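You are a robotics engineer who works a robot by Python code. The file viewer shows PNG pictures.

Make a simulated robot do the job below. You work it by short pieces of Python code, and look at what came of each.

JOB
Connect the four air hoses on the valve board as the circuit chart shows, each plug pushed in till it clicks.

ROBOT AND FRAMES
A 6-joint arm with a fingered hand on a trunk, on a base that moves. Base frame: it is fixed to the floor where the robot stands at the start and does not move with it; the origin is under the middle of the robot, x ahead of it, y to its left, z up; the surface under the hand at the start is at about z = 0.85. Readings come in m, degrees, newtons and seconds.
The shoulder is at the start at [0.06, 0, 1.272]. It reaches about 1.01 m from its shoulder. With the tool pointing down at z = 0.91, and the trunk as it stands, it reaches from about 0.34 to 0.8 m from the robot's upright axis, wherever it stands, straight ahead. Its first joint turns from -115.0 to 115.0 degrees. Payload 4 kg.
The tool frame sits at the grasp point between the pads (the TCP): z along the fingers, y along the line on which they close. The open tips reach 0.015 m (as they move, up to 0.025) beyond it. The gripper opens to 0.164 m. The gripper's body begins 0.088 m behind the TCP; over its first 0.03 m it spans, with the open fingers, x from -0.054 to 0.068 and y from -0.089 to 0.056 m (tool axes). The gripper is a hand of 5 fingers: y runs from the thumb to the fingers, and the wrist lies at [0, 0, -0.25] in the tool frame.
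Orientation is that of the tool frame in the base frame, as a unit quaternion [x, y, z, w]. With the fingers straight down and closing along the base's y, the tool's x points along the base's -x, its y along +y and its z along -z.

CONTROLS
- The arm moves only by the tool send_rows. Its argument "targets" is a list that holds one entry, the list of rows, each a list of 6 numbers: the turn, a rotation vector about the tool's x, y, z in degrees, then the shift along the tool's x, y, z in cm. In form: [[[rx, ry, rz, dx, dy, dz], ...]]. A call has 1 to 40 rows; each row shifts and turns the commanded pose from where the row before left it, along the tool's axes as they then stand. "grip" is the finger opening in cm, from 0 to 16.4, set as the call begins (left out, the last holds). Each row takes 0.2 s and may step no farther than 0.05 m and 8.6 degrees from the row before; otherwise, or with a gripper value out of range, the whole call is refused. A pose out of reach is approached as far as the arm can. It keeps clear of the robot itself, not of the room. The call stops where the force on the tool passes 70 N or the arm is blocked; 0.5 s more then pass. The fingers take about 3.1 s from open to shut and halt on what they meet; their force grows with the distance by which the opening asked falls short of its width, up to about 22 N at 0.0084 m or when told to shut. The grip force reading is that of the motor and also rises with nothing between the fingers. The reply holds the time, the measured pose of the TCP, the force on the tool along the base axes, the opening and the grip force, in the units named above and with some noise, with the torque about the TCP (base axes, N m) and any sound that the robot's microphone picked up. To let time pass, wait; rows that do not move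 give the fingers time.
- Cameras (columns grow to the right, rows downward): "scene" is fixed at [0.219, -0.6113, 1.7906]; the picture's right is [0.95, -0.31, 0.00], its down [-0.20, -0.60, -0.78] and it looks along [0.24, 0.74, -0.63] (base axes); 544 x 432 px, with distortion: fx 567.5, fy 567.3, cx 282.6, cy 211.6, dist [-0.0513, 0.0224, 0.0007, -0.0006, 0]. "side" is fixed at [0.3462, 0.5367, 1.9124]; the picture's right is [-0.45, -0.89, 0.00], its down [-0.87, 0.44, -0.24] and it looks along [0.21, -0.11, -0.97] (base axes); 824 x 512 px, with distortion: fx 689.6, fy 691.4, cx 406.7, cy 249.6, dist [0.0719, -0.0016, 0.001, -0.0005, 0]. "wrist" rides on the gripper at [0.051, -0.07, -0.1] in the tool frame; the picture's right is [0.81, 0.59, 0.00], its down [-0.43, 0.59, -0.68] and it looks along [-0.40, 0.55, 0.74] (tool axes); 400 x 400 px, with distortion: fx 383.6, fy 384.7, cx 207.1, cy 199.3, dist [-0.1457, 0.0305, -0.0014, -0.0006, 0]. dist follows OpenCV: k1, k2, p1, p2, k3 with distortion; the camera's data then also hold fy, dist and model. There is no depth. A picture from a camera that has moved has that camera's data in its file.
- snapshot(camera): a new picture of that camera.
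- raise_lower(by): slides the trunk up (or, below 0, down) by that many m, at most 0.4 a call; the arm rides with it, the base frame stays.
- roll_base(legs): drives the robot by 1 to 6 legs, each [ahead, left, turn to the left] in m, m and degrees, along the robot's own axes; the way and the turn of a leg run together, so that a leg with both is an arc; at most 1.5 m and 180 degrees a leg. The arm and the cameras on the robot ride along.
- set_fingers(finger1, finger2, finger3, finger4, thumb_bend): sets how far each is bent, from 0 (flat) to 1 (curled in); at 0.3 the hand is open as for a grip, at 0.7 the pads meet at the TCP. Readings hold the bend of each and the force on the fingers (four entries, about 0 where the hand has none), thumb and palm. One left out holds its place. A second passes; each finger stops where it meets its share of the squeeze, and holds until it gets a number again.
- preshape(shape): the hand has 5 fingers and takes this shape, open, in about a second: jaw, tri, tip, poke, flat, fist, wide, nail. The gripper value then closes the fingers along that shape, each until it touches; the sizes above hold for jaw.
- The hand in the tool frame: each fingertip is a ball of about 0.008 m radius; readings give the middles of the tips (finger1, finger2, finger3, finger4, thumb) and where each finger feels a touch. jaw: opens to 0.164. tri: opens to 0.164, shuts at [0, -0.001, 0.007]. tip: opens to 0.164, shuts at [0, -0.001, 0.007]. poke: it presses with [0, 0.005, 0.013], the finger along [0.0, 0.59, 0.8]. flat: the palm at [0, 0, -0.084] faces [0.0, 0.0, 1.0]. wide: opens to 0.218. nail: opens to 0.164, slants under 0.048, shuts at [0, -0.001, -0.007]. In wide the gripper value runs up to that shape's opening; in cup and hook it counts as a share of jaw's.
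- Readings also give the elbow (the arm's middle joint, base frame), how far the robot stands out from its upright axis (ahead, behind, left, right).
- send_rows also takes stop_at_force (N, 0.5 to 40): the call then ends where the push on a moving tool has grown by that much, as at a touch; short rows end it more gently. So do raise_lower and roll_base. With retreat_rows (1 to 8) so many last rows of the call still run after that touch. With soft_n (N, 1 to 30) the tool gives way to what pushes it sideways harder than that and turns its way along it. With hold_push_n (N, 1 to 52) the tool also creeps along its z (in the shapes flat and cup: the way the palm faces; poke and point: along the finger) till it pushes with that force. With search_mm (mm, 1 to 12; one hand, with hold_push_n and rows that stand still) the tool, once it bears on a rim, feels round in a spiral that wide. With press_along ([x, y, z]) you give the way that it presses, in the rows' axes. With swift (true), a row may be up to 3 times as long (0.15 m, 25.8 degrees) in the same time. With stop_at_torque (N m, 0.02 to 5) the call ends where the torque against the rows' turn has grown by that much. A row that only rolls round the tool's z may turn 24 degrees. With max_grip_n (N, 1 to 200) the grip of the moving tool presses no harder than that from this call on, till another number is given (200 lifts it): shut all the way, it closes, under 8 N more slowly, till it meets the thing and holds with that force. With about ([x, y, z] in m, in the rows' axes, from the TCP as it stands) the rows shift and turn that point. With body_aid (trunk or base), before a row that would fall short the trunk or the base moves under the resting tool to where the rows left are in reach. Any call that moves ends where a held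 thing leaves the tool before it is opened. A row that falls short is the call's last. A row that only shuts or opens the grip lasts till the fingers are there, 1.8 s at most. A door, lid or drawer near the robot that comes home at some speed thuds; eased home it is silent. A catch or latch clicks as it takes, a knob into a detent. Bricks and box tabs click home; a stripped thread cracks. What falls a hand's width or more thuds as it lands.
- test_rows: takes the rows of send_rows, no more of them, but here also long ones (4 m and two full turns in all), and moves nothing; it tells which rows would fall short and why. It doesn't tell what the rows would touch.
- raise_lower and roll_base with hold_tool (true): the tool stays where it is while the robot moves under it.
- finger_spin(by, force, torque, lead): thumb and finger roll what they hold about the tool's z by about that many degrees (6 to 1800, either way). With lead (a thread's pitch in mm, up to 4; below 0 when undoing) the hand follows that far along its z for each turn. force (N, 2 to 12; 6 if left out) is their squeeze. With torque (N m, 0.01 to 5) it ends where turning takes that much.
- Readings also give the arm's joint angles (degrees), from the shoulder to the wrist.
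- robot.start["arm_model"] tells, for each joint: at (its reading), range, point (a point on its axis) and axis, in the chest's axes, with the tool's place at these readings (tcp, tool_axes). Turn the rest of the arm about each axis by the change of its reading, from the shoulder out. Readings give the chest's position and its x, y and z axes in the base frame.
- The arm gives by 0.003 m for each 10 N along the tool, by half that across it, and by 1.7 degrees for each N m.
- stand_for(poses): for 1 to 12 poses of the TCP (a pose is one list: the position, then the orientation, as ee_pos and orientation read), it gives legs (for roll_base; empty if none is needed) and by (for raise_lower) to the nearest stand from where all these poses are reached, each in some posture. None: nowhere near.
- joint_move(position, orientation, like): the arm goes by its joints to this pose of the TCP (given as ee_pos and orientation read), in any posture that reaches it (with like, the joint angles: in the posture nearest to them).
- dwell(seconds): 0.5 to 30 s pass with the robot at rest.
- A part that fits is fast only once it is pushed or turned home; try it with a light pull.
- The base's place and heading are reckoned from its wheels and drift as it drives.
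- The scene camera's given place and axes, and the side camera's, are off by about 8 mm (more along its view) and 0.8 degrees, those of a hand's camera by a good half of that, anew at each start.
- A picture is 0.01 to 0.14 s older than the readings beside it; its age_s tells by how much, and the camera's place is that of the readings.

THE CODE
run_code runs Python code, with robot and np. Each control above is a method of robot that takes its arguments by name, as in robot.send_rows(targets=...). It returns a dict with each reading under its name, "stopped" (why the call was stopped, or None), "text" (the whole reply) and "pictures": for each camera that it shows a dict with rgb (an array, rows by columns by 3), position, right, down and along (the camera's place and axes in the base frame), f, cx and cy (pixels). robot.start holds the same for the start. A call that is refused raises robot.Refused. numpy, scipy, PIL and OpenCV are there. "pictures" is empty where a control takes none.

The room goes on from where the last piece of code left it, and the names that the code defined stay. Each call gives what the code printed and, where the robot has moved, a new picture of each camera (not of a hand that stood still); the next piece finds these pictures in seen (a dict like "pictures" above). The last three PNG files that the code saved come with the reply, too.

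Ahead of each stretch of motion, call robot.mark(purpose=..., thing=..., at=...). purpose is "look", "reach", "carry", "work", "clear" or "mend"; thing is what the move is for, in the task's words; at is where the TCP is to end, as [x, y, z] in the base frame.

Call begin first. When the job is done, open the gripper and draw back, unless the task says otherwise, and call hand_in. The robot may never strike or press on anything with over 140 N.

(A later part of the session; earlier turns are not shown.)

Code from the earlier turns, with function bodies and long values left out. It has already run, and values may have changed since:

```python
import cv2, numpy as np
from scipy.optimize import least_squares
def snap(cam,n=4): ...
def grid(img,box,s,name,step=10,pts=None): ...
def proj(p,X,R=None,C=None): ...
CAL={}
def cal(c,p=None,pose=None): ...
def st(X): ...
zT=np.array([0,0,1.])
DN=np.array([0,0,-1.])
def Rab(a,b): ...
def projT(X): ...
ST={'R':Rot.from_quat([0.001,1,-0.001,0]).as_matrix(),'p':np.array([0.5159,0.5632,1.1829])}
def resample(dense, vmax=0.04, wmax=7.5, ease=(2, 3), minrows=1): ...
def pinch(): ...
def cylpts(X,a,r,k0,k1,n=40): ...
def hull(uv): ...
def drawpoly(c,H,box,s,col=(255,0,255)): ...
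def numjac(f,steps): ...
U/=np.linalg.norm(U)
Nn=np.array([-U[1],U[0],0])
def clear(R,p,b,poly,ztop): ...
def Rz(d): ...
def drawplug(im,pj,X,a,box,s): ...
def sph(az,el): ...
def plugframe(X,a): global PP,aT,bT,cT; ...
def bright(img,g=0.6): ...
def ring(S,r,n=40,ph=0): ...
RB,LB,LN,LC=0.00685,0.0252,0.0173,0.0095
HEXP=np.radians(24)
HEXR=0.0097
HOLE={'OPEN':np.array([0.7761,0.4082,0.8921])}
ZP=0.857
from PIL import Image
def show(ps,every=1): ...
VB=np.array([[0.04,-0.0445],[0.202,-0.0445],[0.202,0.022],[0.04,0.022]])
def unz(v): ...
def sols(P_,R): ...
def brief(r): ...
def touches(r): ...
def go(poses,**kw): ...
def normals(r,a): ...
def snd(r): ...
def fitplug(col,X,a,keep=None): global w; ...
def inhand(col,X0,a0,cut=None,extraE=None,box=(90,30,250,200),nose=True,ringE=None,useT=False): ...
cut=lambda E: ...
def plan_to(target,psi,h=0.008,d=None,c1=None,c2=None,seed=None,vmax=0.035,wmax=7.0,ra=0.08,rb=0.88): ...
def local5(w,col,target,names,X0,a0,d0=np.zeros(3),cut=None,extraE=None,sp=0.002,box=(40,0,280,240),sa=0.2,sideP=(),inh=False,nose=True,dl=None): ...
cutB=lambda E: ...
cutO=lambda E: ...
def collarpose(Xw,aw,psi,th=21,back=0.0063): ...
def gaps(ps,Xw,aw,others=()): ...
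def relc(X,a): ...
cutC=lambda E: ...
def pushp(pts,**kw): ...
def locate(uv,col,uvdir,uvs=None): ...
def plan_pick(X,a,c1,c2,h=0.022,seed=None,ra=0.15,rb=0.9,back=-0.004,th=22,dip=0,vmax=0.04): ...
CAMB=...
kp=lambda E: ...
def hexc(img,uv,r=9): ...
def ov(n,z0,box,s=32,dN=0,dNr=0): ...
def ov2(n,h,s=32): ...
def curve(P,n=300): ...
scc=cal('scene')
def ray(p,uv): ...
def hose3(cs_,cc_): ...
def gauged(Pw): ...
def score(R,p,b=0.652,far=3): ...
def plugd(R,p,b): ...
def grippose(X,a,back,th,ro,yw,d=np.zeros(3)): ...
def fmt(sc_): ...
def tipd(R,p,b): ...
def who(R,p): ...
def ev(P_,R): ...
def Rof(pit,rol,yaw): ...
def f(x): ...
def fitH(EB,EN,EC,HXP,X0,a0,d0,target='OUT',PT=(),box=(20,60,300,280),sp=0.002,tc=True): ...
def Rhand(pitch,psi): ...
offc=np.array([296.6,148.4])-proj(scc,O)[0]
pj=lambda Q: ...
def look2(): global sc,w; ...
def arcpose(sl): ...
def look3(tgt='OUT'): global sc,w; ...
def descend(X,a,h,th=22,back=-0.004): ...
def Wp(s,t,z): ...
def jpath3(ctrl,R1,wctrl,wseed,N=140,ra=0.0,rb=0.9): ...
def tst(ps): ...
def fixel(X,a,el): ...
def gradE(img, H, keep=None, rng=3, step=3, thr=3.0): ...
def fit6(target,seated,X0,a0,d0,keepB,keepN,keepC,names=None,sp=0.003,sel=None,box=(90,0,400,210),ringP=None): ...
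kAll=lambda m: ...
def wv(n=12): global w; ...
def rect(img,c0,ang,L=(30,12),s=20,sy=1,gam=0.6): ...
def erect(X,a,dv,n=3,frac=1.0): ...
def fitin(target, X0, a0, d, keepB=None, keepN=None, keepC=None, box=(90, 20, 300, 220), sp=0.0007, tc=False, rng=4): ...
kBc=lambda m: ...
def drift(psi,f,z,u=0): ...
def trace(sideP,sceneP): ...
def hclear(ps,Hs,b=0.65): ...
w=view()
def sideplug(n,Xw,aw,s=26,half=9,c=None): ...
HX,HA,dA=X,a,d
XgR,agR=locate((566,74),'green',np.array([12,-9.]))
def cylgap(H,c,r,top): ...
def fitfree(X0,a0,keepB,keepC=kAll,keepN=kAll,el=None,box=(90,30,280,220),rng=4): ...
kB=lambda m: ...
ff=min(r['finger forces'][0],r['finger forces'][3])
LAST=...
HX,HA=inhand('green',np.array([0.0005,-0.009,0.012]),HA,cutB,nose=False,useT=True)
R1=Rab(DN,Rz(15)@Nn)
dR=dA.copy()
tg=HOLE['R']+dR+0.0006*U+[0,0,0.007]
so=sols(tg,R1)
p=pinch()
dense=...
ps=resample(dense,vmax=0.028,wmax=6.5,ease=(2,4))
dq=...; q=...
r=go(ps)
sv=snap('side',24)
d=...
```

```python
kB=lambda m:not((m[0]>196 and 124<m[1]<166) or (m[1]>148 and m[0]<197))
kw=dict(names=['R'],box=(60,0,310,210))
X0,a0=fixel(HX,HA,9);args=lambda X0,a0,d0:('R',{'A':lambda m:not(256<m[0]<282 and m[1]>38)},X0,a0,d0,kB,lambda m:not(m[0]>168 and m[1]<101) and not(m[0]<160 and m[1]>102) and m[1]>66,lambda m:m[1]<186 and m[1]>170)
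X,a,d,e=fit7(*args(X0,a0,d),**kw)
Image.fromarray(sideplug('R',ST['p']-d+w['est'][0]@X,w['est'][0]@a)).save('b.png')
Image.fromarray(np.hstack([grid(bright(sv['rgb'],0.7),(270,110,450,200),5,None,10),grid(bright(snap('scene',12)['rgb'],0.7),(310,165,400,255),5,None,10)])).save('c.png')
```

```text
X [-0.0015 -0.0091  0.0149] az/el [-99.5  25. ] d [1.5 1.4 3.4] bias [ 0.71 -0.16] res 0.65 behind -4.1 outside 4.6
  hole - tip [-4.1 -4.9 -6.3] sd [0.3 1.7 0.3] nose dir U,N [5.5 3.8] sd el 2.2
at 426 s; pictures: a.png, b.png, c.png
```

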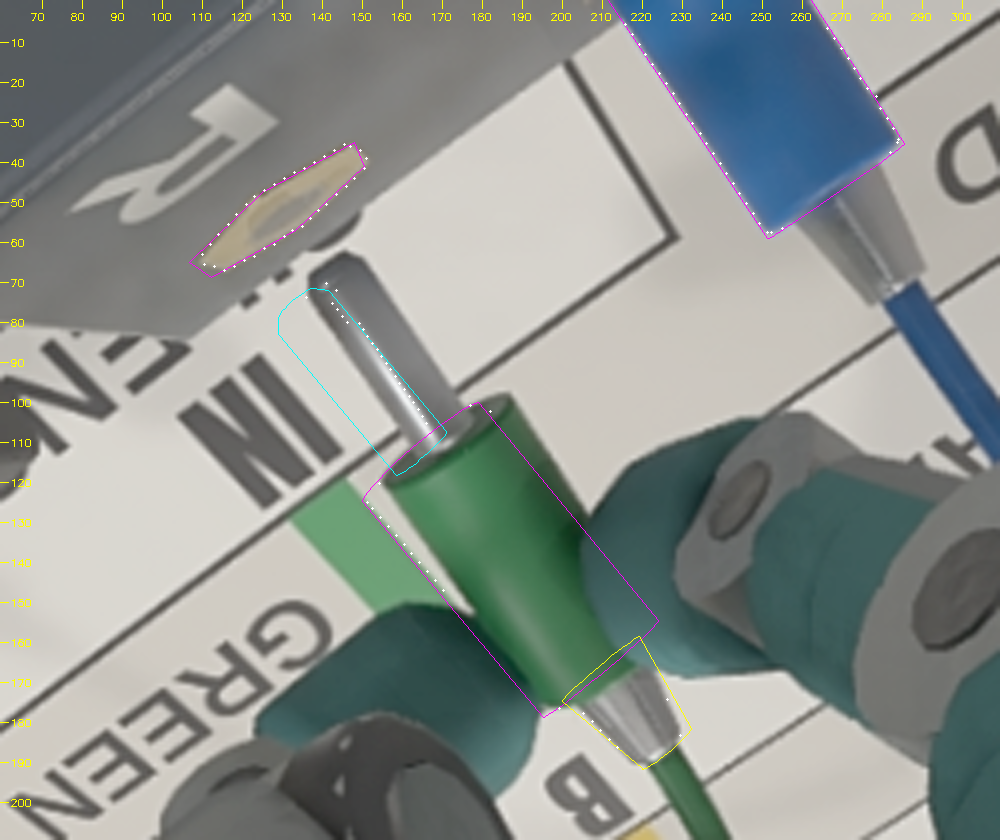

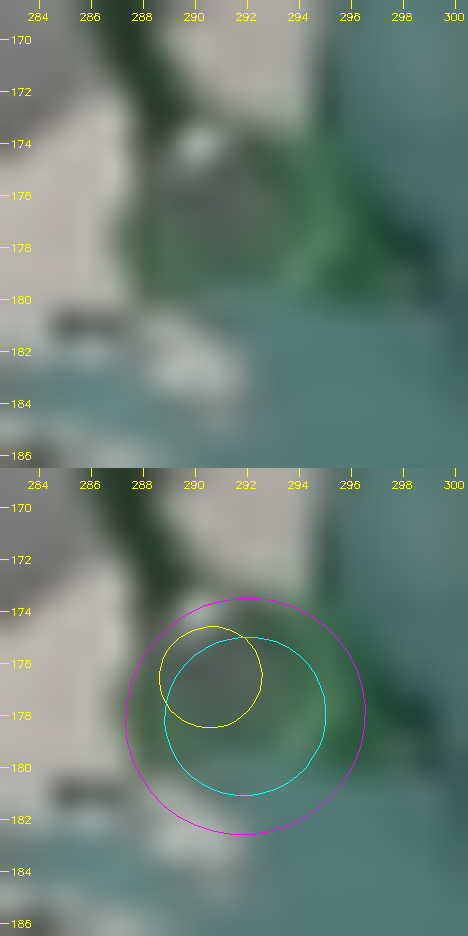

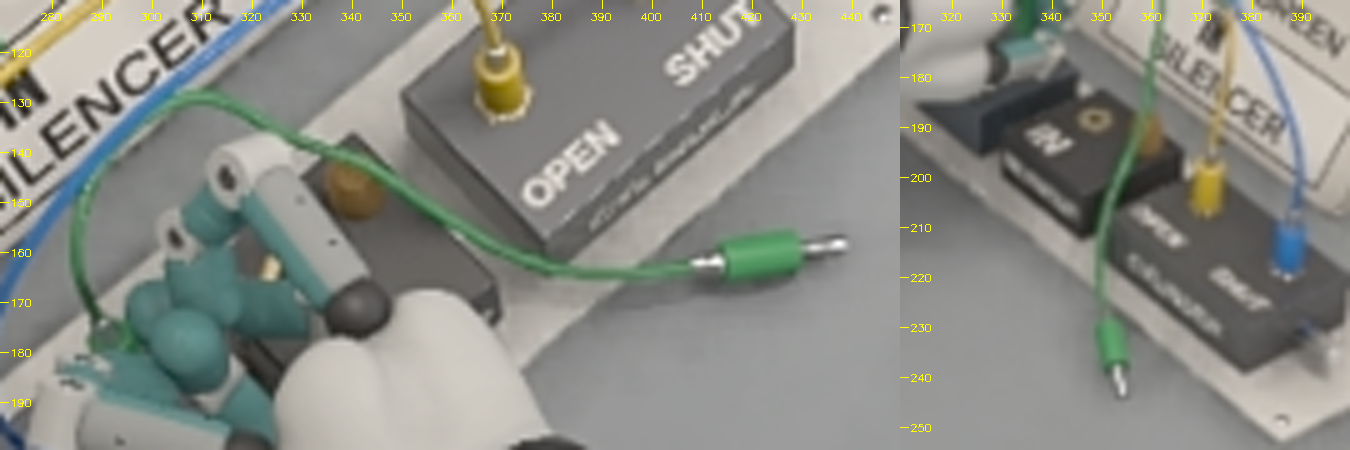

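```python
def initpts(PT,el,mid):
    def f(x):
        X=x[:3];a=sph(x[3],np.radians(el));m=mid-X;m=m-a*(m@a);b=zT-a*(a@zT);b/=np.linalg.norm(b)
        return np.concatenate([(projT((X+a*k)[None])[0]-np.array(uv)) for k,uv in PT]+[(m+b*0.002)/0.001])
    s=least_squares(f,np.r_[HX,-1.57],x_scale=[1e-3]*3+[.02],jac=numjac(f,[1e-4]*3+[3e-3]));print(el,np.round(s.fun,1));return s.x[:3],sph(s.x[3],np.radians(el))
mid=np.mean(touches(LAST),0);PT=[(LB/2+LN,(141.5,66.5)),(LB/2,(171.5,110)),(-LB/2-LC,(225.5,188))]
for el in (4,8,12,16): X0,a0=initpts(PT,el,mid)
X0,a0=initpts(PT,8,mid)
X,a,d,e=fit7(*args(X0,a0,dR+np.array([0.0,0,0])),**kw)
Image.fromarray(sideplug('R',ST['p']-d+w['est'][0]@X,w['est'][0]@a)).save('b.png')
box=(125,50,245,200);im=grid(bright(w['rgb']),box,7,None,5);drawplug(im,projT,X,a,box,7);drawpoly(im,hull(projT(cylpts(X,a,RB,LB/2,LB/2))),box,7,(255,255,0));Image.fromarray(im).save('c.png')
```

```text
4 [ 0.2  0.8  0.9  1.3 -1.7 -2.7 -1.5  0.   2.1]
8 [ 0.1  0.5  0.6  0.8 -1.1 -1.6 -1.1  0.1  1.1]
12 [ 0.1  0.4  0.2  0.2 -0.6 -0.7 -0.8  0.1  0.5]
16 [ 0.2  0.4 -0.2 -0.3 -0.2 -0.  -0.7  0.   0. ]
8 [ 0.1  0.5  0.6  0.8 -1.1 -1.6 -1.1  0.1  1.1]
X [ 0.0005 -0.0097  0.0137] az/el [-88.6  14.5] d [1.3 2.6 3.1] bias [ 0.26 -0.17] res 0.23 behind -5.0 outside 4.9
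  hole - tip [ 1.   4.7 -6.6] sd [0.2 1.4 0.3] nose dir U,N [-1.6 -9.1] sd el 1.7
at 426 s; pictures: a.png, b.png, c.png
```

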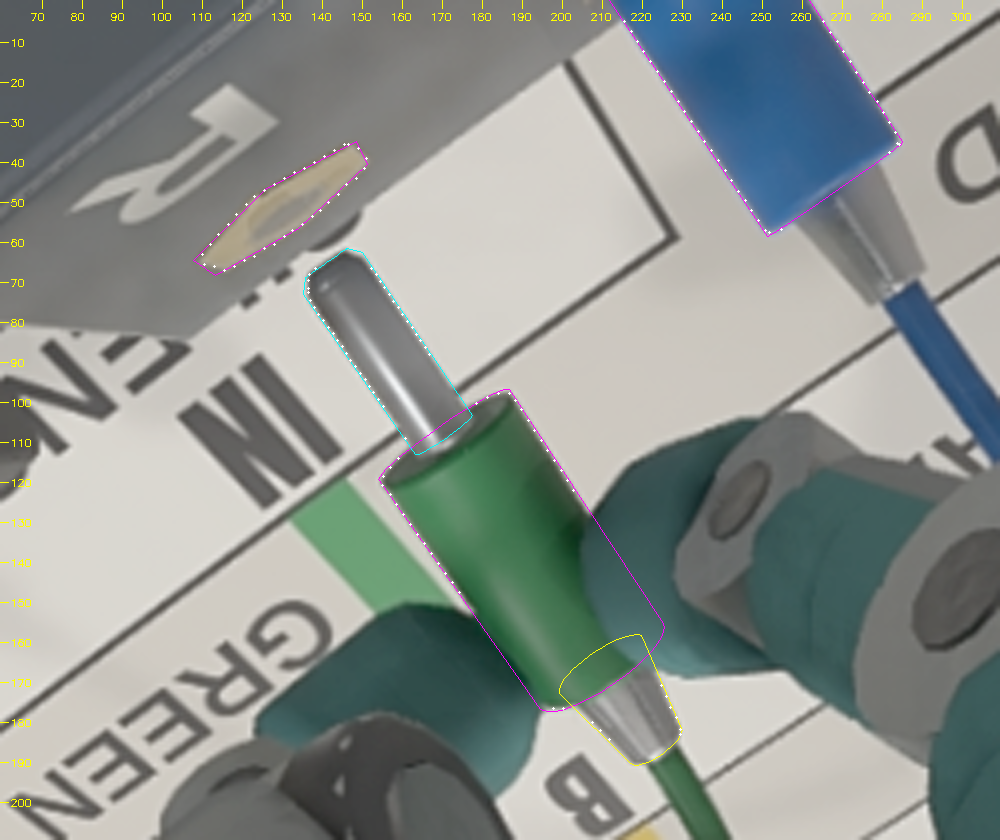

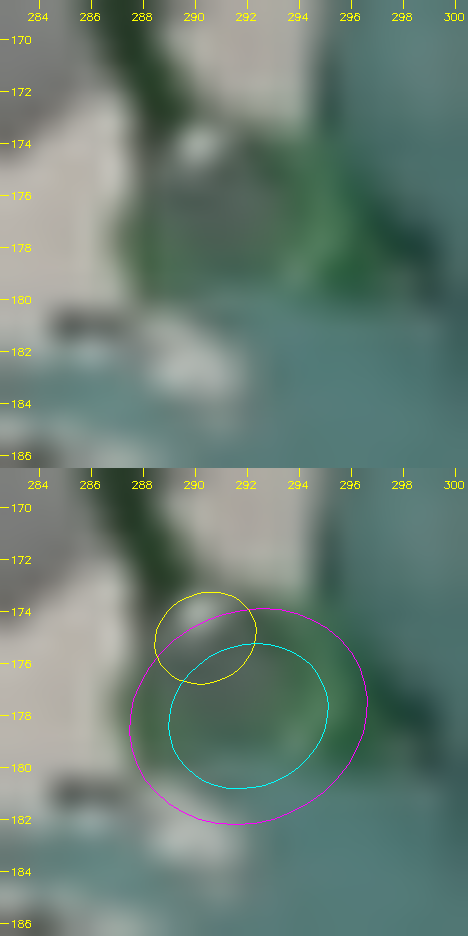

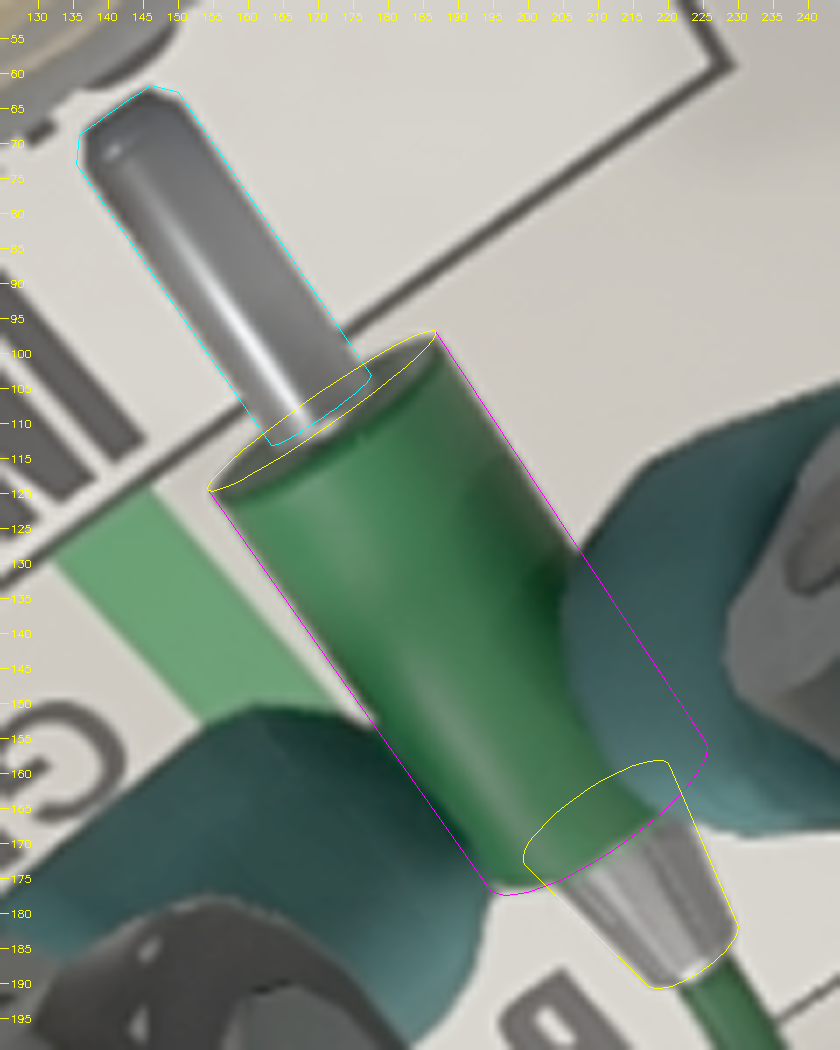

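```python
wv(32)
Image.fromarray(rect(w['rgb'],(171.5,109.5),np.radians(-34.5),(26,9),22,2)).save('b.png')
sc=snap('scene',32);c_=(proj(scc,HOLE['R'])[0]+offc).round().astype(int);box=(c_[0]-15,c_[1]-24,c_[0]+15,c_[1]+8);im=grid(bright(sc['rgb'],0.55),box,22,None,2)
im2=im.copy();drawplug(im2,lambda Q:proj(scc,ST['p']-d+Q@w['est'][0].T)+offc,X,a,box,22);drawpoly(im2,proj(scc,ring(HOLE['R'],HEXR,6,HEXP))+offc,box,22);Image.fromarray(np.hstack([im,im2])).save('c.png')
v=X+a*LB/2-CAL['Cm'];print('view angle to face',np.degrees(np.arcsin(-v@a/np.linalg.norm(v))),'px/mm',383/np.linalg.norm(v)*1e-3)
```

```text
view angle to face 6.5884504084770725 px/mm 2.814926368554421
at 426 s; pictures: b.png, c.png
```

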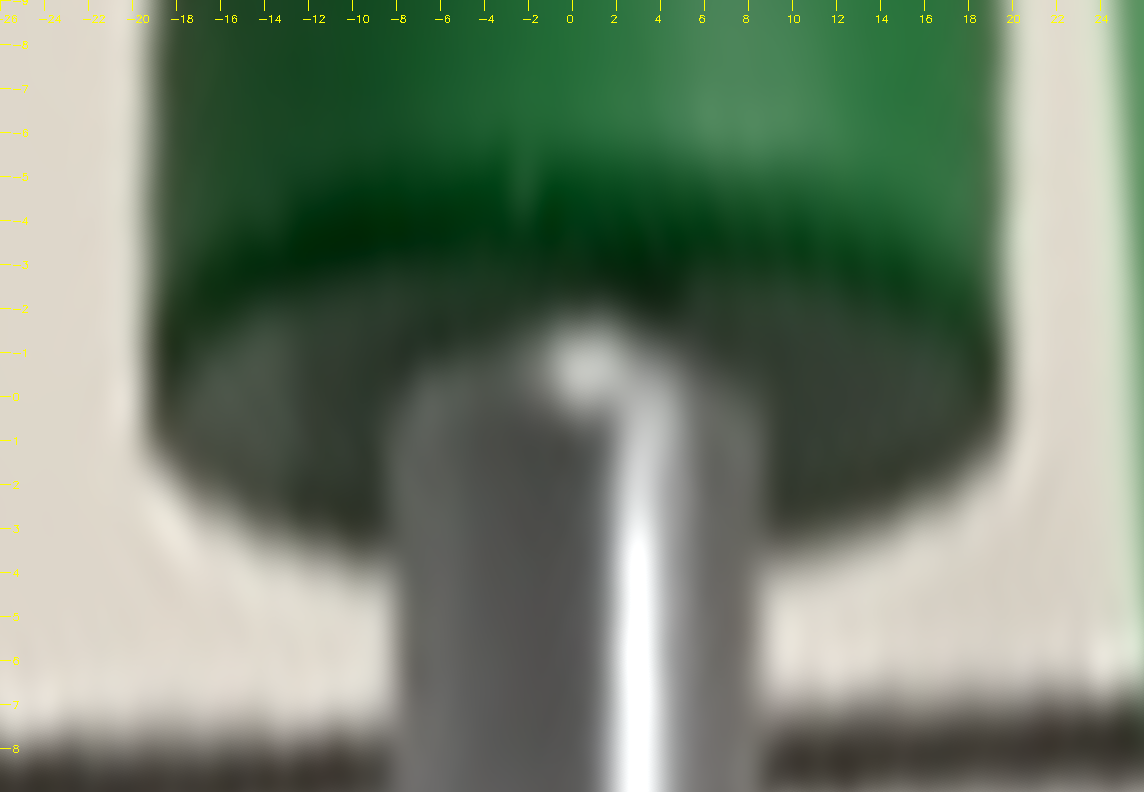

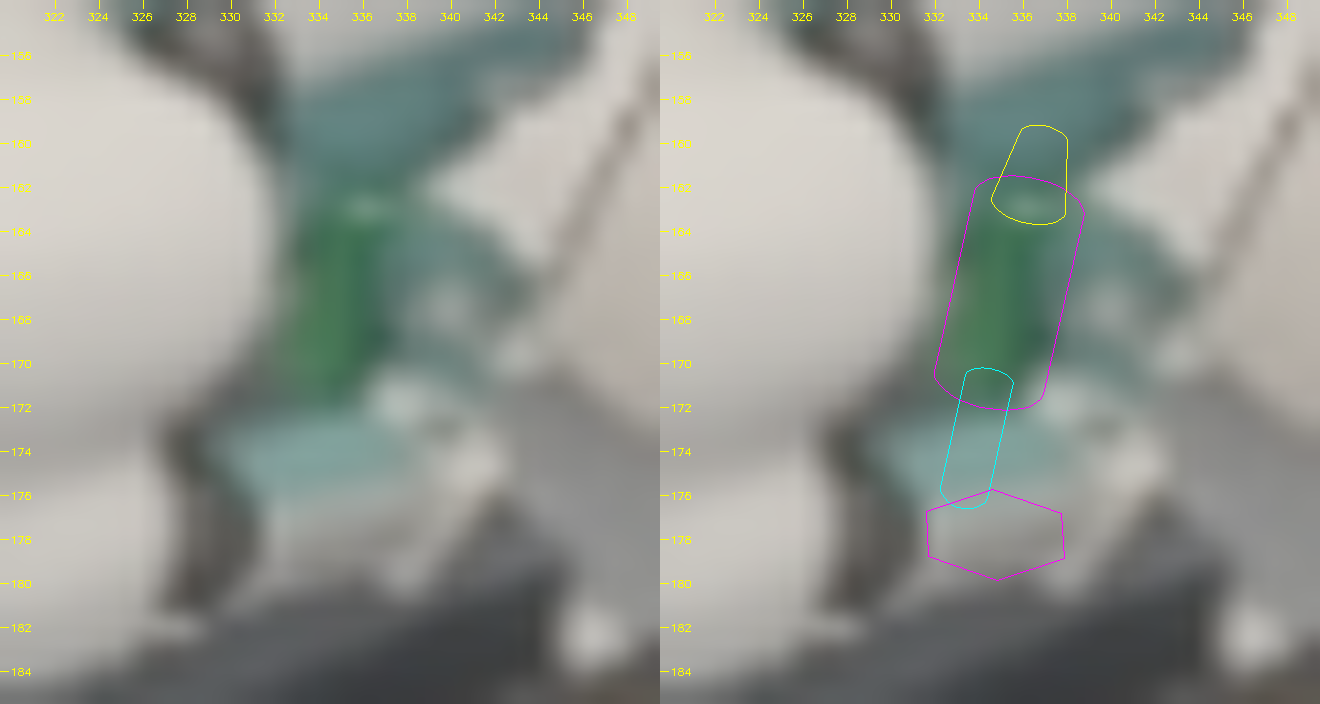

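```python
kB2=lambda m:kB(m) and not(m[1]<124 and m[0]<190 and (m[0]-171.5)*0.566+(m[1]-109.5)*0.824<2)
def argsR(X0,a0,d0,kA): return ('R',{'A':kA},X0,a0,d0,kB2,lambda m:not(m[0]>168 and m[1]<101) and not(m[0]<160 and m[1]>102) and m[1]>66,lambda m:m[1]<186 and m[1]>170)
X0,a0=initpts(PT,10,mid)
_=fit7(*argsR(X0,a0,d,lambda m:not(256<m[0]<282 and m[1]>38)),el0=(9.3,0.05),**kw)
X,a,d,e=fit7(*argsR(X0,a0,d,lambda m:not(256<m[0]<282 and m[1]>38)),el0=(9.3,0.05),sideP=[(-LB/2,np.array([291.3,176.7]),0.25),(-LB/2-LC,np.array([289.2,173.0]),0.3)],**kw)
Image.fromarray(sideplug('R',ST['p']-d+w['est'][0]@X,w['est'][0]@a)).save('b.png')
```

```text
10 [ 0.1  0.5  0.4  0.5 -0.8 -1.1 -1.   0.1  0.8]
X [ 0.0009 -0.0099  0.0128] az/el [-86.7   9.3] d [1.4 2.3 3.2] bias [ 0.41 -0.16] res 0.27 behind -5.4 outside 4.6
  hole - tip [ 1.5  8.3 -7.3] sd [0.2 0.9 0.2] nose dir U,N [ -2.1 -14.6] sd el 0.1
X [ 0.0004 -0.0095  0.0138] az/el [-86.6   9.3] d [1.4 1.8 3.3] bias [ 0.29 -0.18] res 0.28 behind -5.6 outside 5.7
  hole - tip [ 1.4  6.6 -7.2] sd [0.2 0.4 0.2] nose dir U,N [ -2.2 -14.6] sd el 0.1
at 426 s; pictures: a.png, b.png
```

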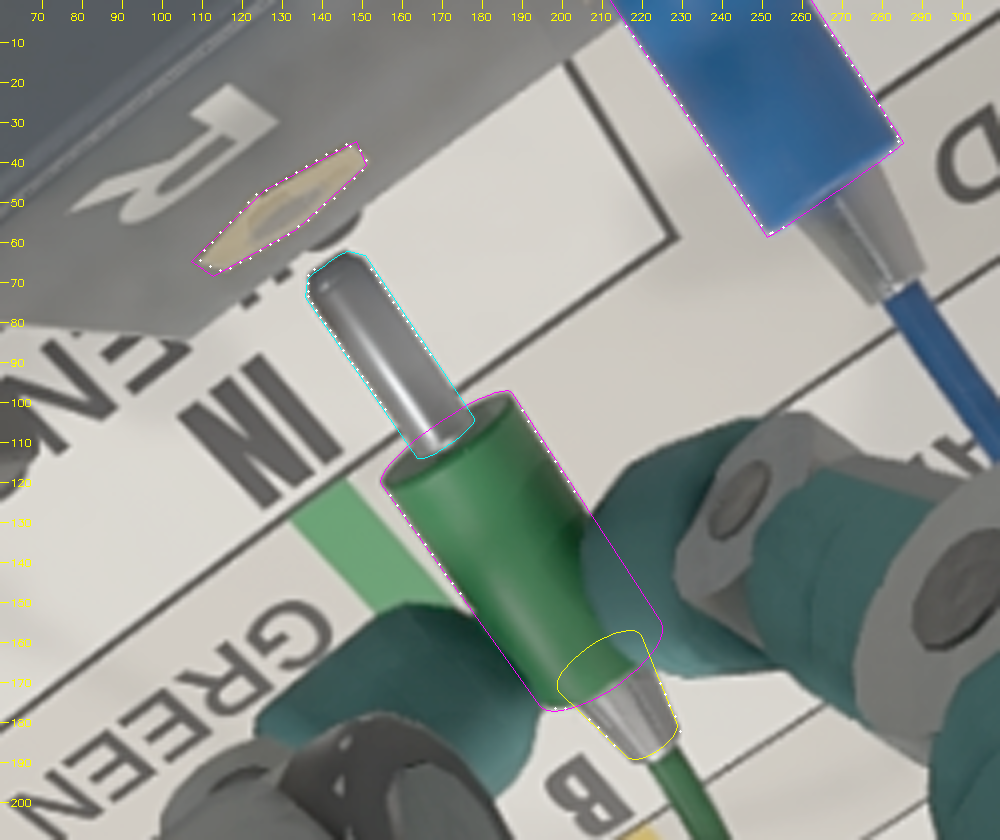

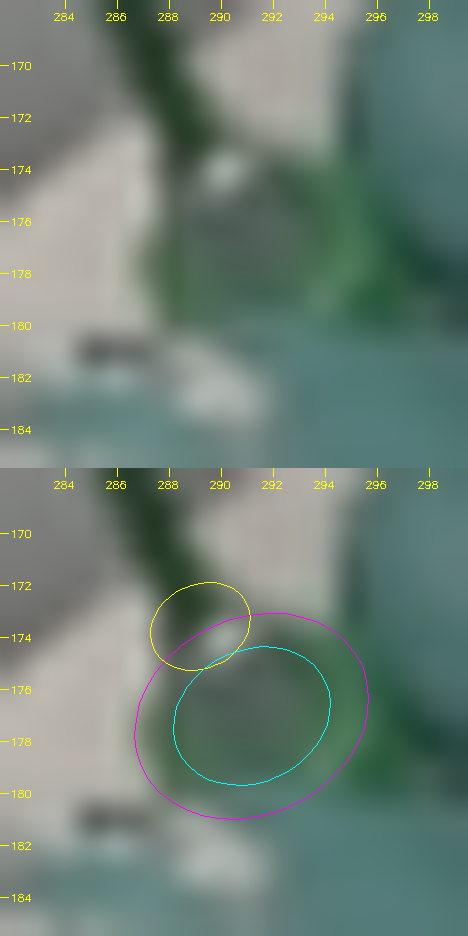

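```python
HX,HA,dR=X,a,d;eU=unz(e)
ps=erect(HX,HA,(eU[0],eU[1],eU[2]+2.6),4,frac=0.42)
print([round(float((p_+CAMB@R_.T)[:,2].min()),3) for R_,p_ in ps],[min(clear(R_,p_,0.7,VB,0.892).values()) for R_,p_ in ps]);gaps(ps,HOLE['R']+[0,0,0.04],DN,['A'])
r=go(ps+[ps[-1]]);normals(r,HA)
wv(24);sv=snap('side',24)
Image.fromarray(sideplug('R',ST['p']-dR+w['est'][0]@HX,w['est'][0]@HA)).save('b.png')
c=cal('wrist',w,(w['est'][0],w['cmd'][1]));box=(100,0,330,200);im=grid(bright(w['rgb']),box,5,None,10);drawplug(im,projT,HX,HA,box,5);drawpoly(im,hull(proj(c,ring(HOLE['R']+dR,HEXR,6,HEXP))),box,5);drawpoly(im,hull(proj(c,cylpts(HOLE['A']+dR+[0,0,LB/2+0.0005],DN,RB,-LB/2,LB/2))),box,5);Image.fromarray(im).save('a.png')
Image.fromarray(np.vstack([rect(w['rgb'],(141,66),np.radians(-35),(26,9),22,2),rect(w['rgb'],(171.5,109.5),np.radians(-34.5),(26,7),22,2)])).save('c.png')
```

```text
[0.899, 0.892, 0.886, 0.884] [34.4, 31.7, 29.0, 27.7]
[np.float64(-3.3), np.float64(1.2), ('A', 13.9)]
[np.float64(-3.6), np.float64(1.5), ('A', 12.8)]
[np.float64(-3.8), np.float64(1.7), ('A', 11.8)]
[np.float64(-4.6), np.float64(2.5), ('A', 10.6)]
{'t': 427.2, 'ee_pos': [0.7301, 0.5457, 0.9385], 'ft_force': [0.1, 0.1, 0.8], 'ft_torque': [-0.06, 0.01, -0.01], 'grasp_force': 2.5, 'finger forces': [2.1, 0.0, 0.1, 2.0, 0.1, 0.0], 'joint angles': [-25.4, 62.6, 0.0, 104.6, -5.7, -60.2, 1.2]}
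  bend [0.67, 0.76, 0.75, 0.67, 1.0] tips [0.0132, -0.0042, 0.0066] [-0.0123, -0.004, 0.0079] [('touch', [[0.0071, -0.0042, 0.0092], None, None, [-0.0068, -0.0031, 0.0096], None])]
read-cmd mm [-1.6  0.4 -2.1] deg [-0.09 -0.04 -0.03]
  f1 force 2.1 touch-tip (a,b,c) mm [0.1 2.6 6.1]
  f4 force 2.0 touch-tip (a,b,c) mm [-0.3  1.8 -5.5]
at 427 s; pictures: scene, wrist, side, b.png, a.png, c.png
```

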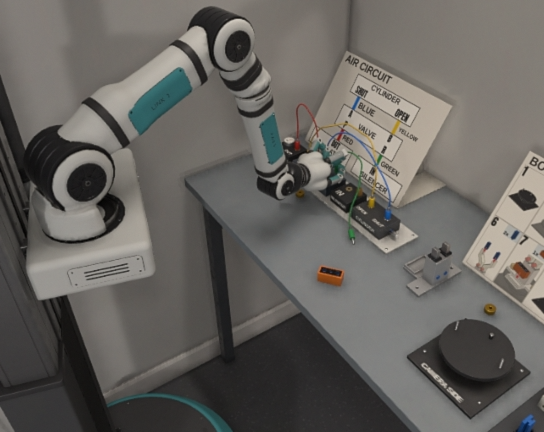

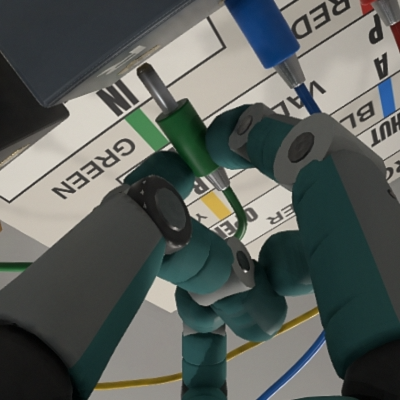

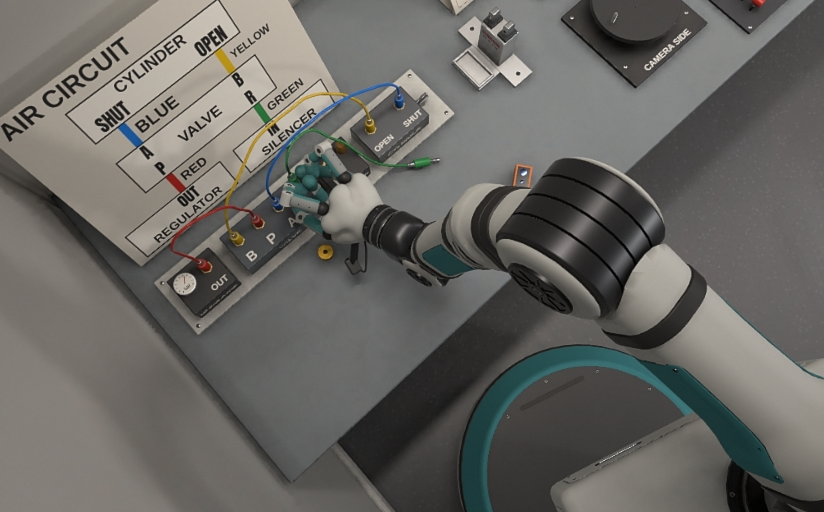

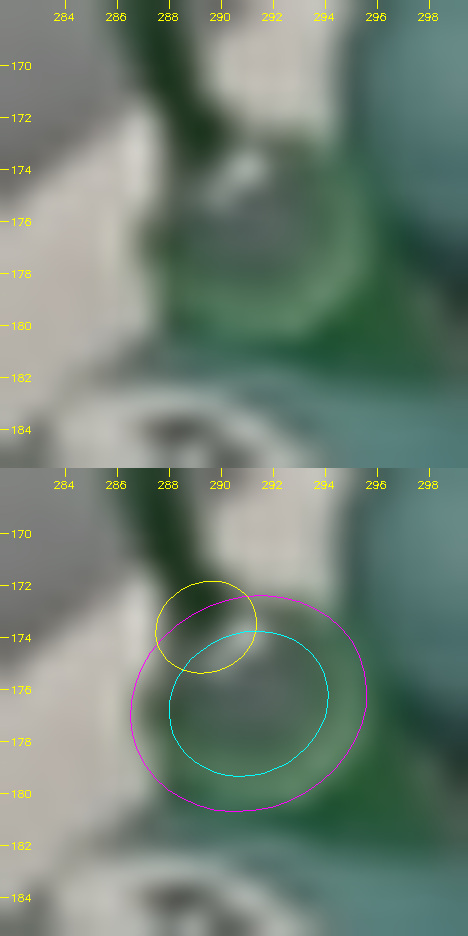

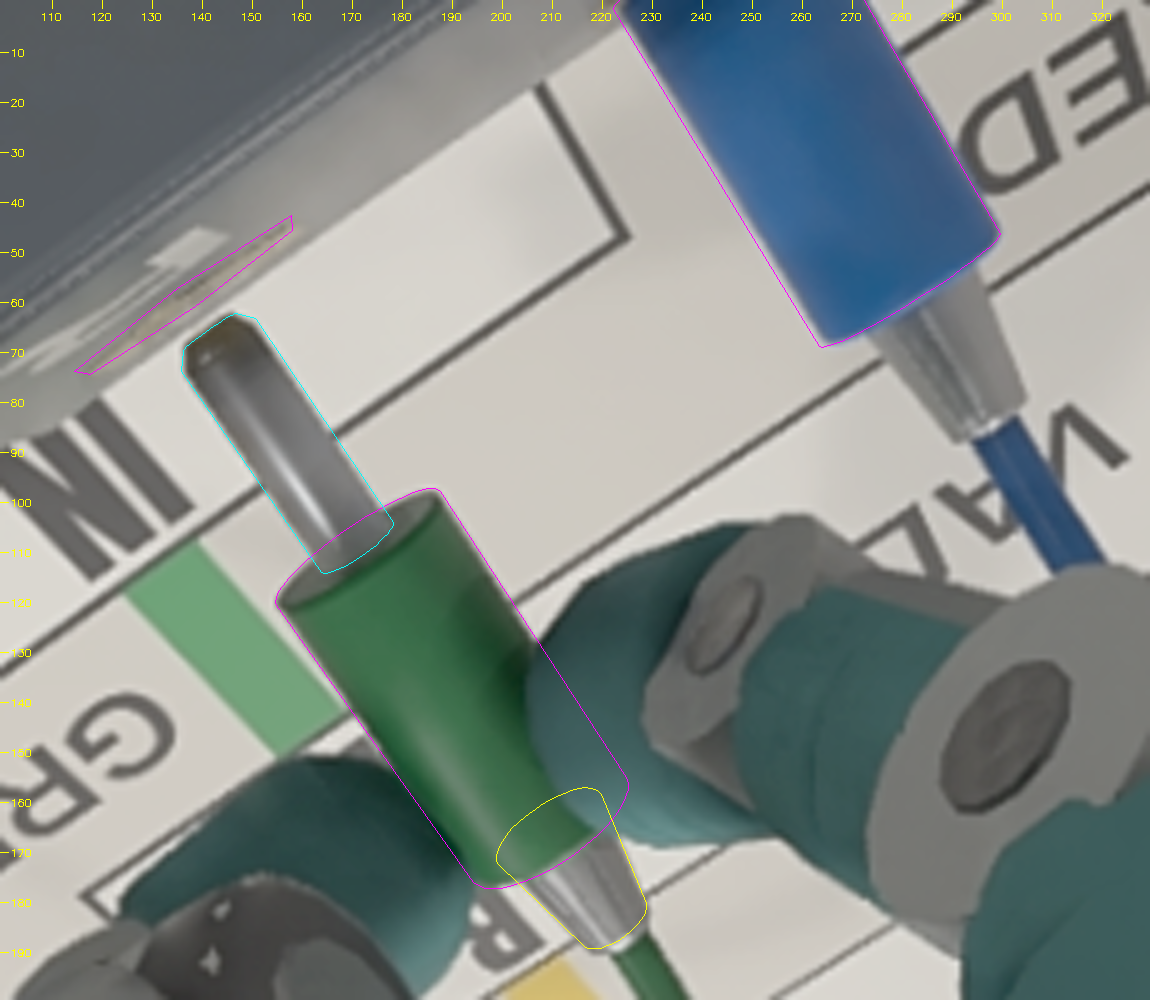

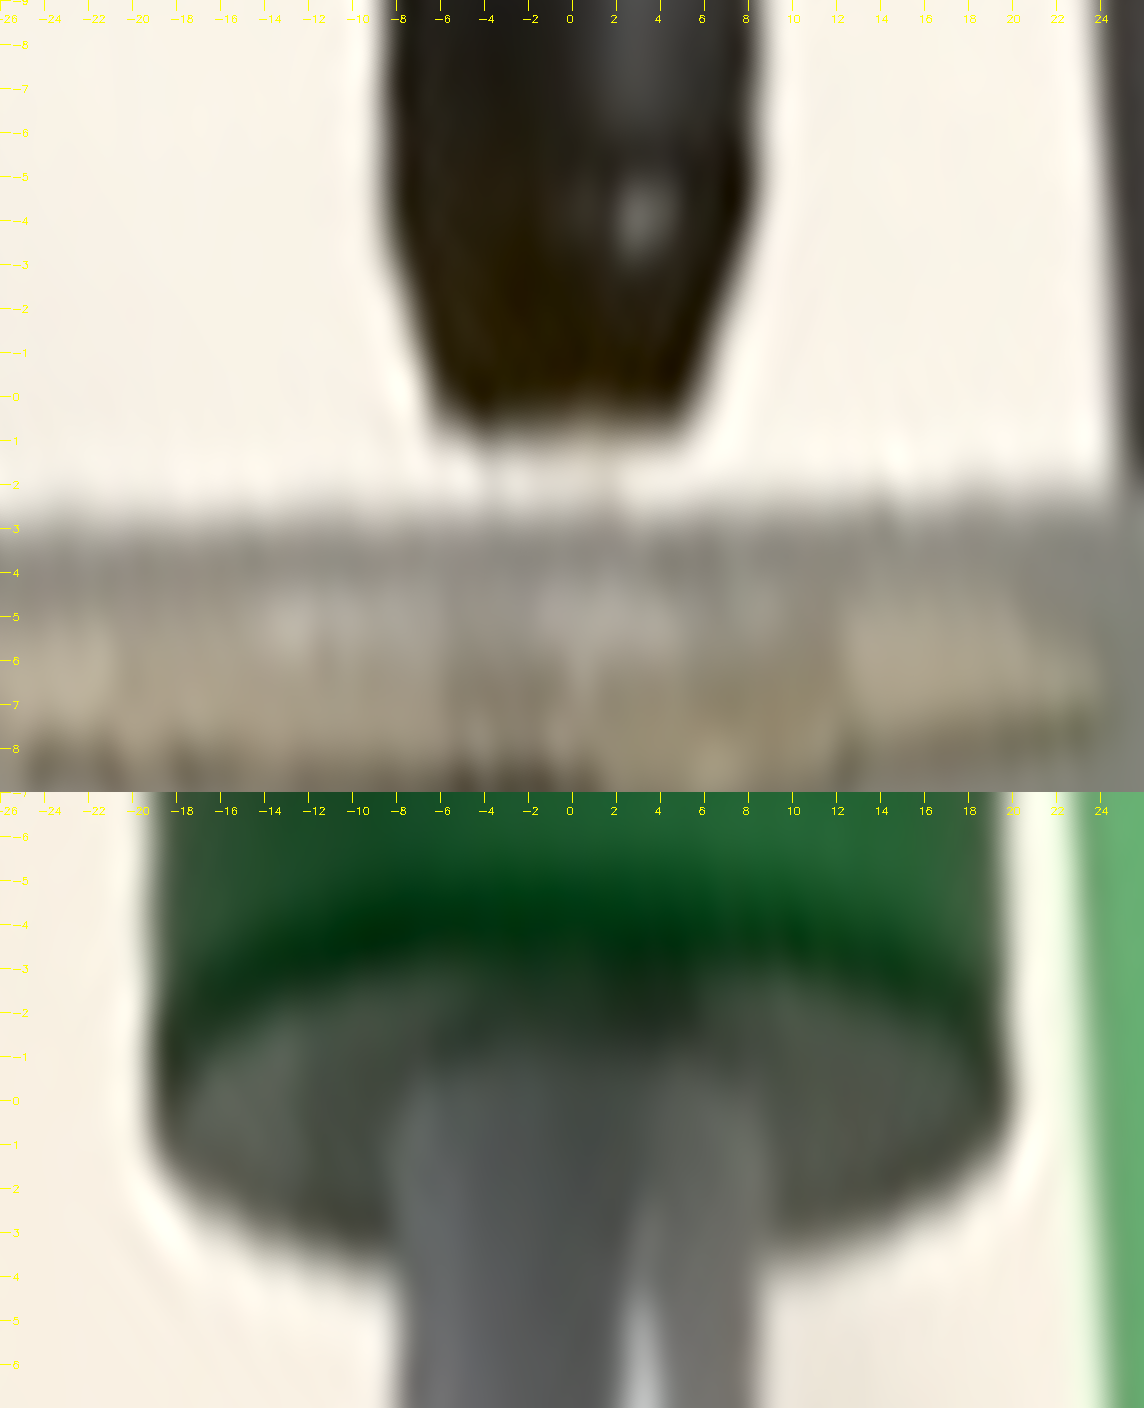

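```python
r=pushp([(-0.6,0,-1.2),(-0.6,-0.1,-2.8),(-0.6,-0.3,-4.3)])
wv(16);sv=snap('side',24);Image.fromarray(rect(w['rgb'],(144,70),np.radians(-35),(30,10),20,2)).save('c.png')
Image.fromarray(sideplug('R',ST['p']-dR+w['est'][0]@HX,w['est'][0]@HA)).save('b.png')
```

```text
{'t': 428.3, 'ee_pos': [0.7309, 0.5468, 0.9329], 'ft_force': [-0.7, -0.1, -0.5], 'mean force': [-0.04, -0.13, -0.31], 'ft_torque': [0.02, 0.01, -0.04], 'grasp_force': 2.3, 'finger forces': [2.0, 0.1, 0.0, 2.0, 0.0, 0.0], 'joint angles': [-25.5, 63.3, 0.0, 104.1, -5.6, -60.4, 1.2]}
  bend [0.67, 0.76, 0.75, 0.67, 1.0] tips [0.0132, -0.0042, 0.0066] [-0.0123, -0.004, 0.0079] [('touch', [[0.0056, -0.0041, 0.0093], None, None, [-0.0056, -0.0029, 0.0095], None])]
read-cmd mm [-0.4  1.  -3.4] deg [-0.09 -0.04 -0.03]
F (U,N,z) [ 0.1 -0.1 -0.3] []
  f1 force 2.0 touch-tip (a,b,c) mm [-0.1  2.8  7.6]
  f4 force 2.0 touch-tip (a,b,c) mm [-0.4  1.7 -6.8]
at 428 s; pictures: scene, wrist, side, c.png, b.png
```

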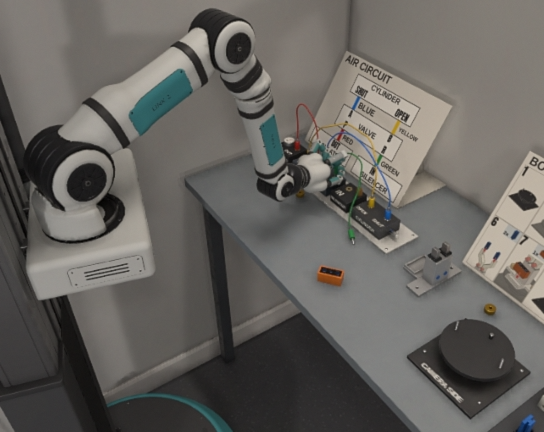

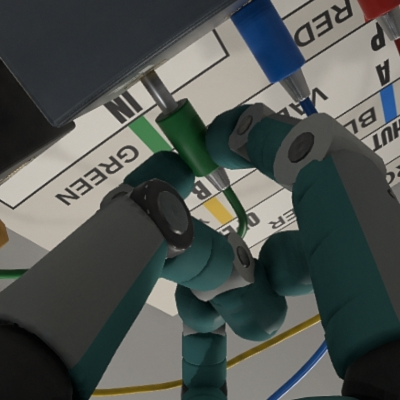

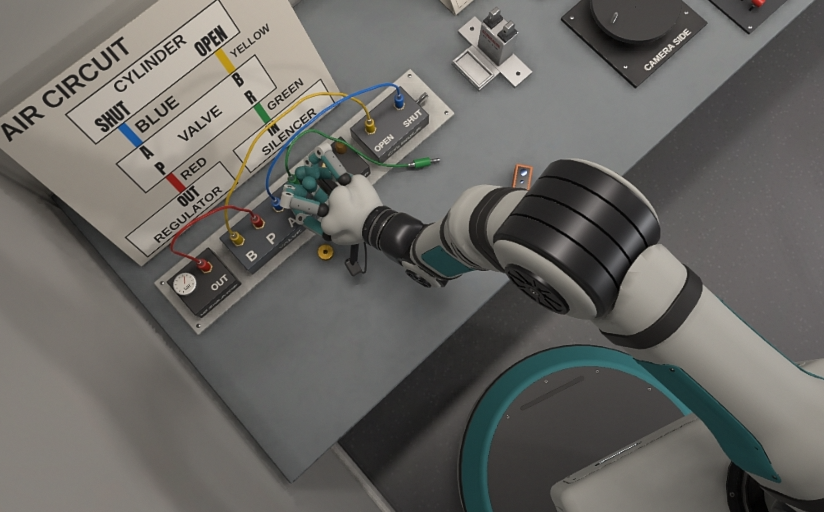

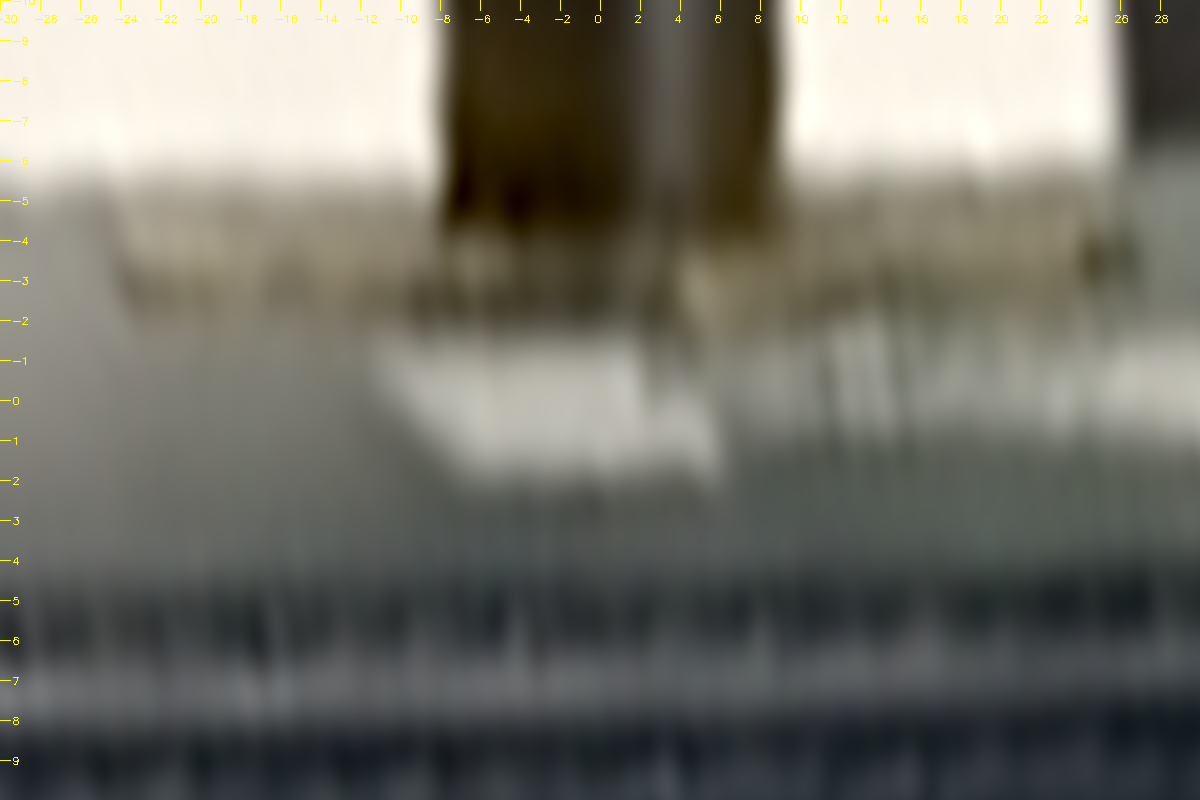

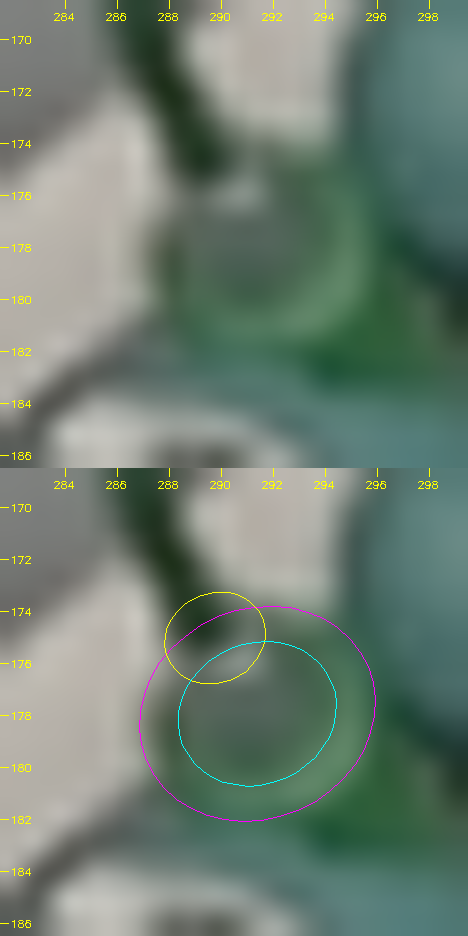

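```python
robot.mark(purpose='work',thing='green hose plug into valve R',at=[float(v) for v in ST['p']-0.005*Nn+[0,0,-0.004]])
r=pushp([(0,-0.5,-1.2),(-0.2,-2.0,-2.0),(-0.4,-3.6,-2.9),(-0.5,-5.0,-3.9)])
wv(16);sv=snap('side',24)
X0,a0=fixel(HX,HA,17)
Image.fromarray(sideplug('R',ST['p']-dR+w['est'][0]@X0,w['est'][0]@a0)).save('b.png')
c=cal('wrist',w,(w['est'][0],w['cmd'][1]));box=(100,20,330,220);im=grid(bright(w['rgb']),box,5,None,10);drawplug(im,projT,X0,a0,box,5);drawpoly(im,hull(proj(c,ring(HOLE['R']+dR,HEXR,6,HEXP))),box,5);drawpoly(im,hull(proj(c,cylpts(HOLE['A']+dR+[0,0,LB/2+0.0005],DN,RB,-LB/2,LB/2))),box,5);Image.fromarray(im).save('a.png')
```

```text
{'t': 429.7, 'ee_pos': [0.7255, 0.5448, 0.9306], 'ft_force': [0.2, -0.2, 2.3], 'mean force': [0.01, 0.13, 0.78], 'ft_torque': [0.02, 0.02, 0.0], 'grasp_force': 1.7, 'finger forces': [2.1, 0.0, 0.0, 2.2, 0.0, 0.0], 'joint angles': [-25.7, 63.6, 0.0, 104.5, -5.4, -61.2, 1.0]}
  bend [0.67, 0.76, 0.75, 0.67, 1.0] tips [0.0126, -0.0036, 0.0074] [-0.011, -0.0034, 0.0074] [('touch', [[0.0063, -0.0018, 0.0087], None, None, [-0.0057, -0.0022, 0.0085], None])]
read-cmd mm [-0.8 -0.  -1.8] deg [-0.09 -0.04 -0.03]
F (U,N,z) [-0.1  0.   0.8] []
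  f1 force 2.1 touch-tip (a,b,c) mm [-1.9  1.6  6.2]
  f4 force 2.2 touch-tip (a,b,c) mm [-0.7  1.2 -5.4]
at 430 s; pictures: scene, wrist, side, b.png, a.png
```

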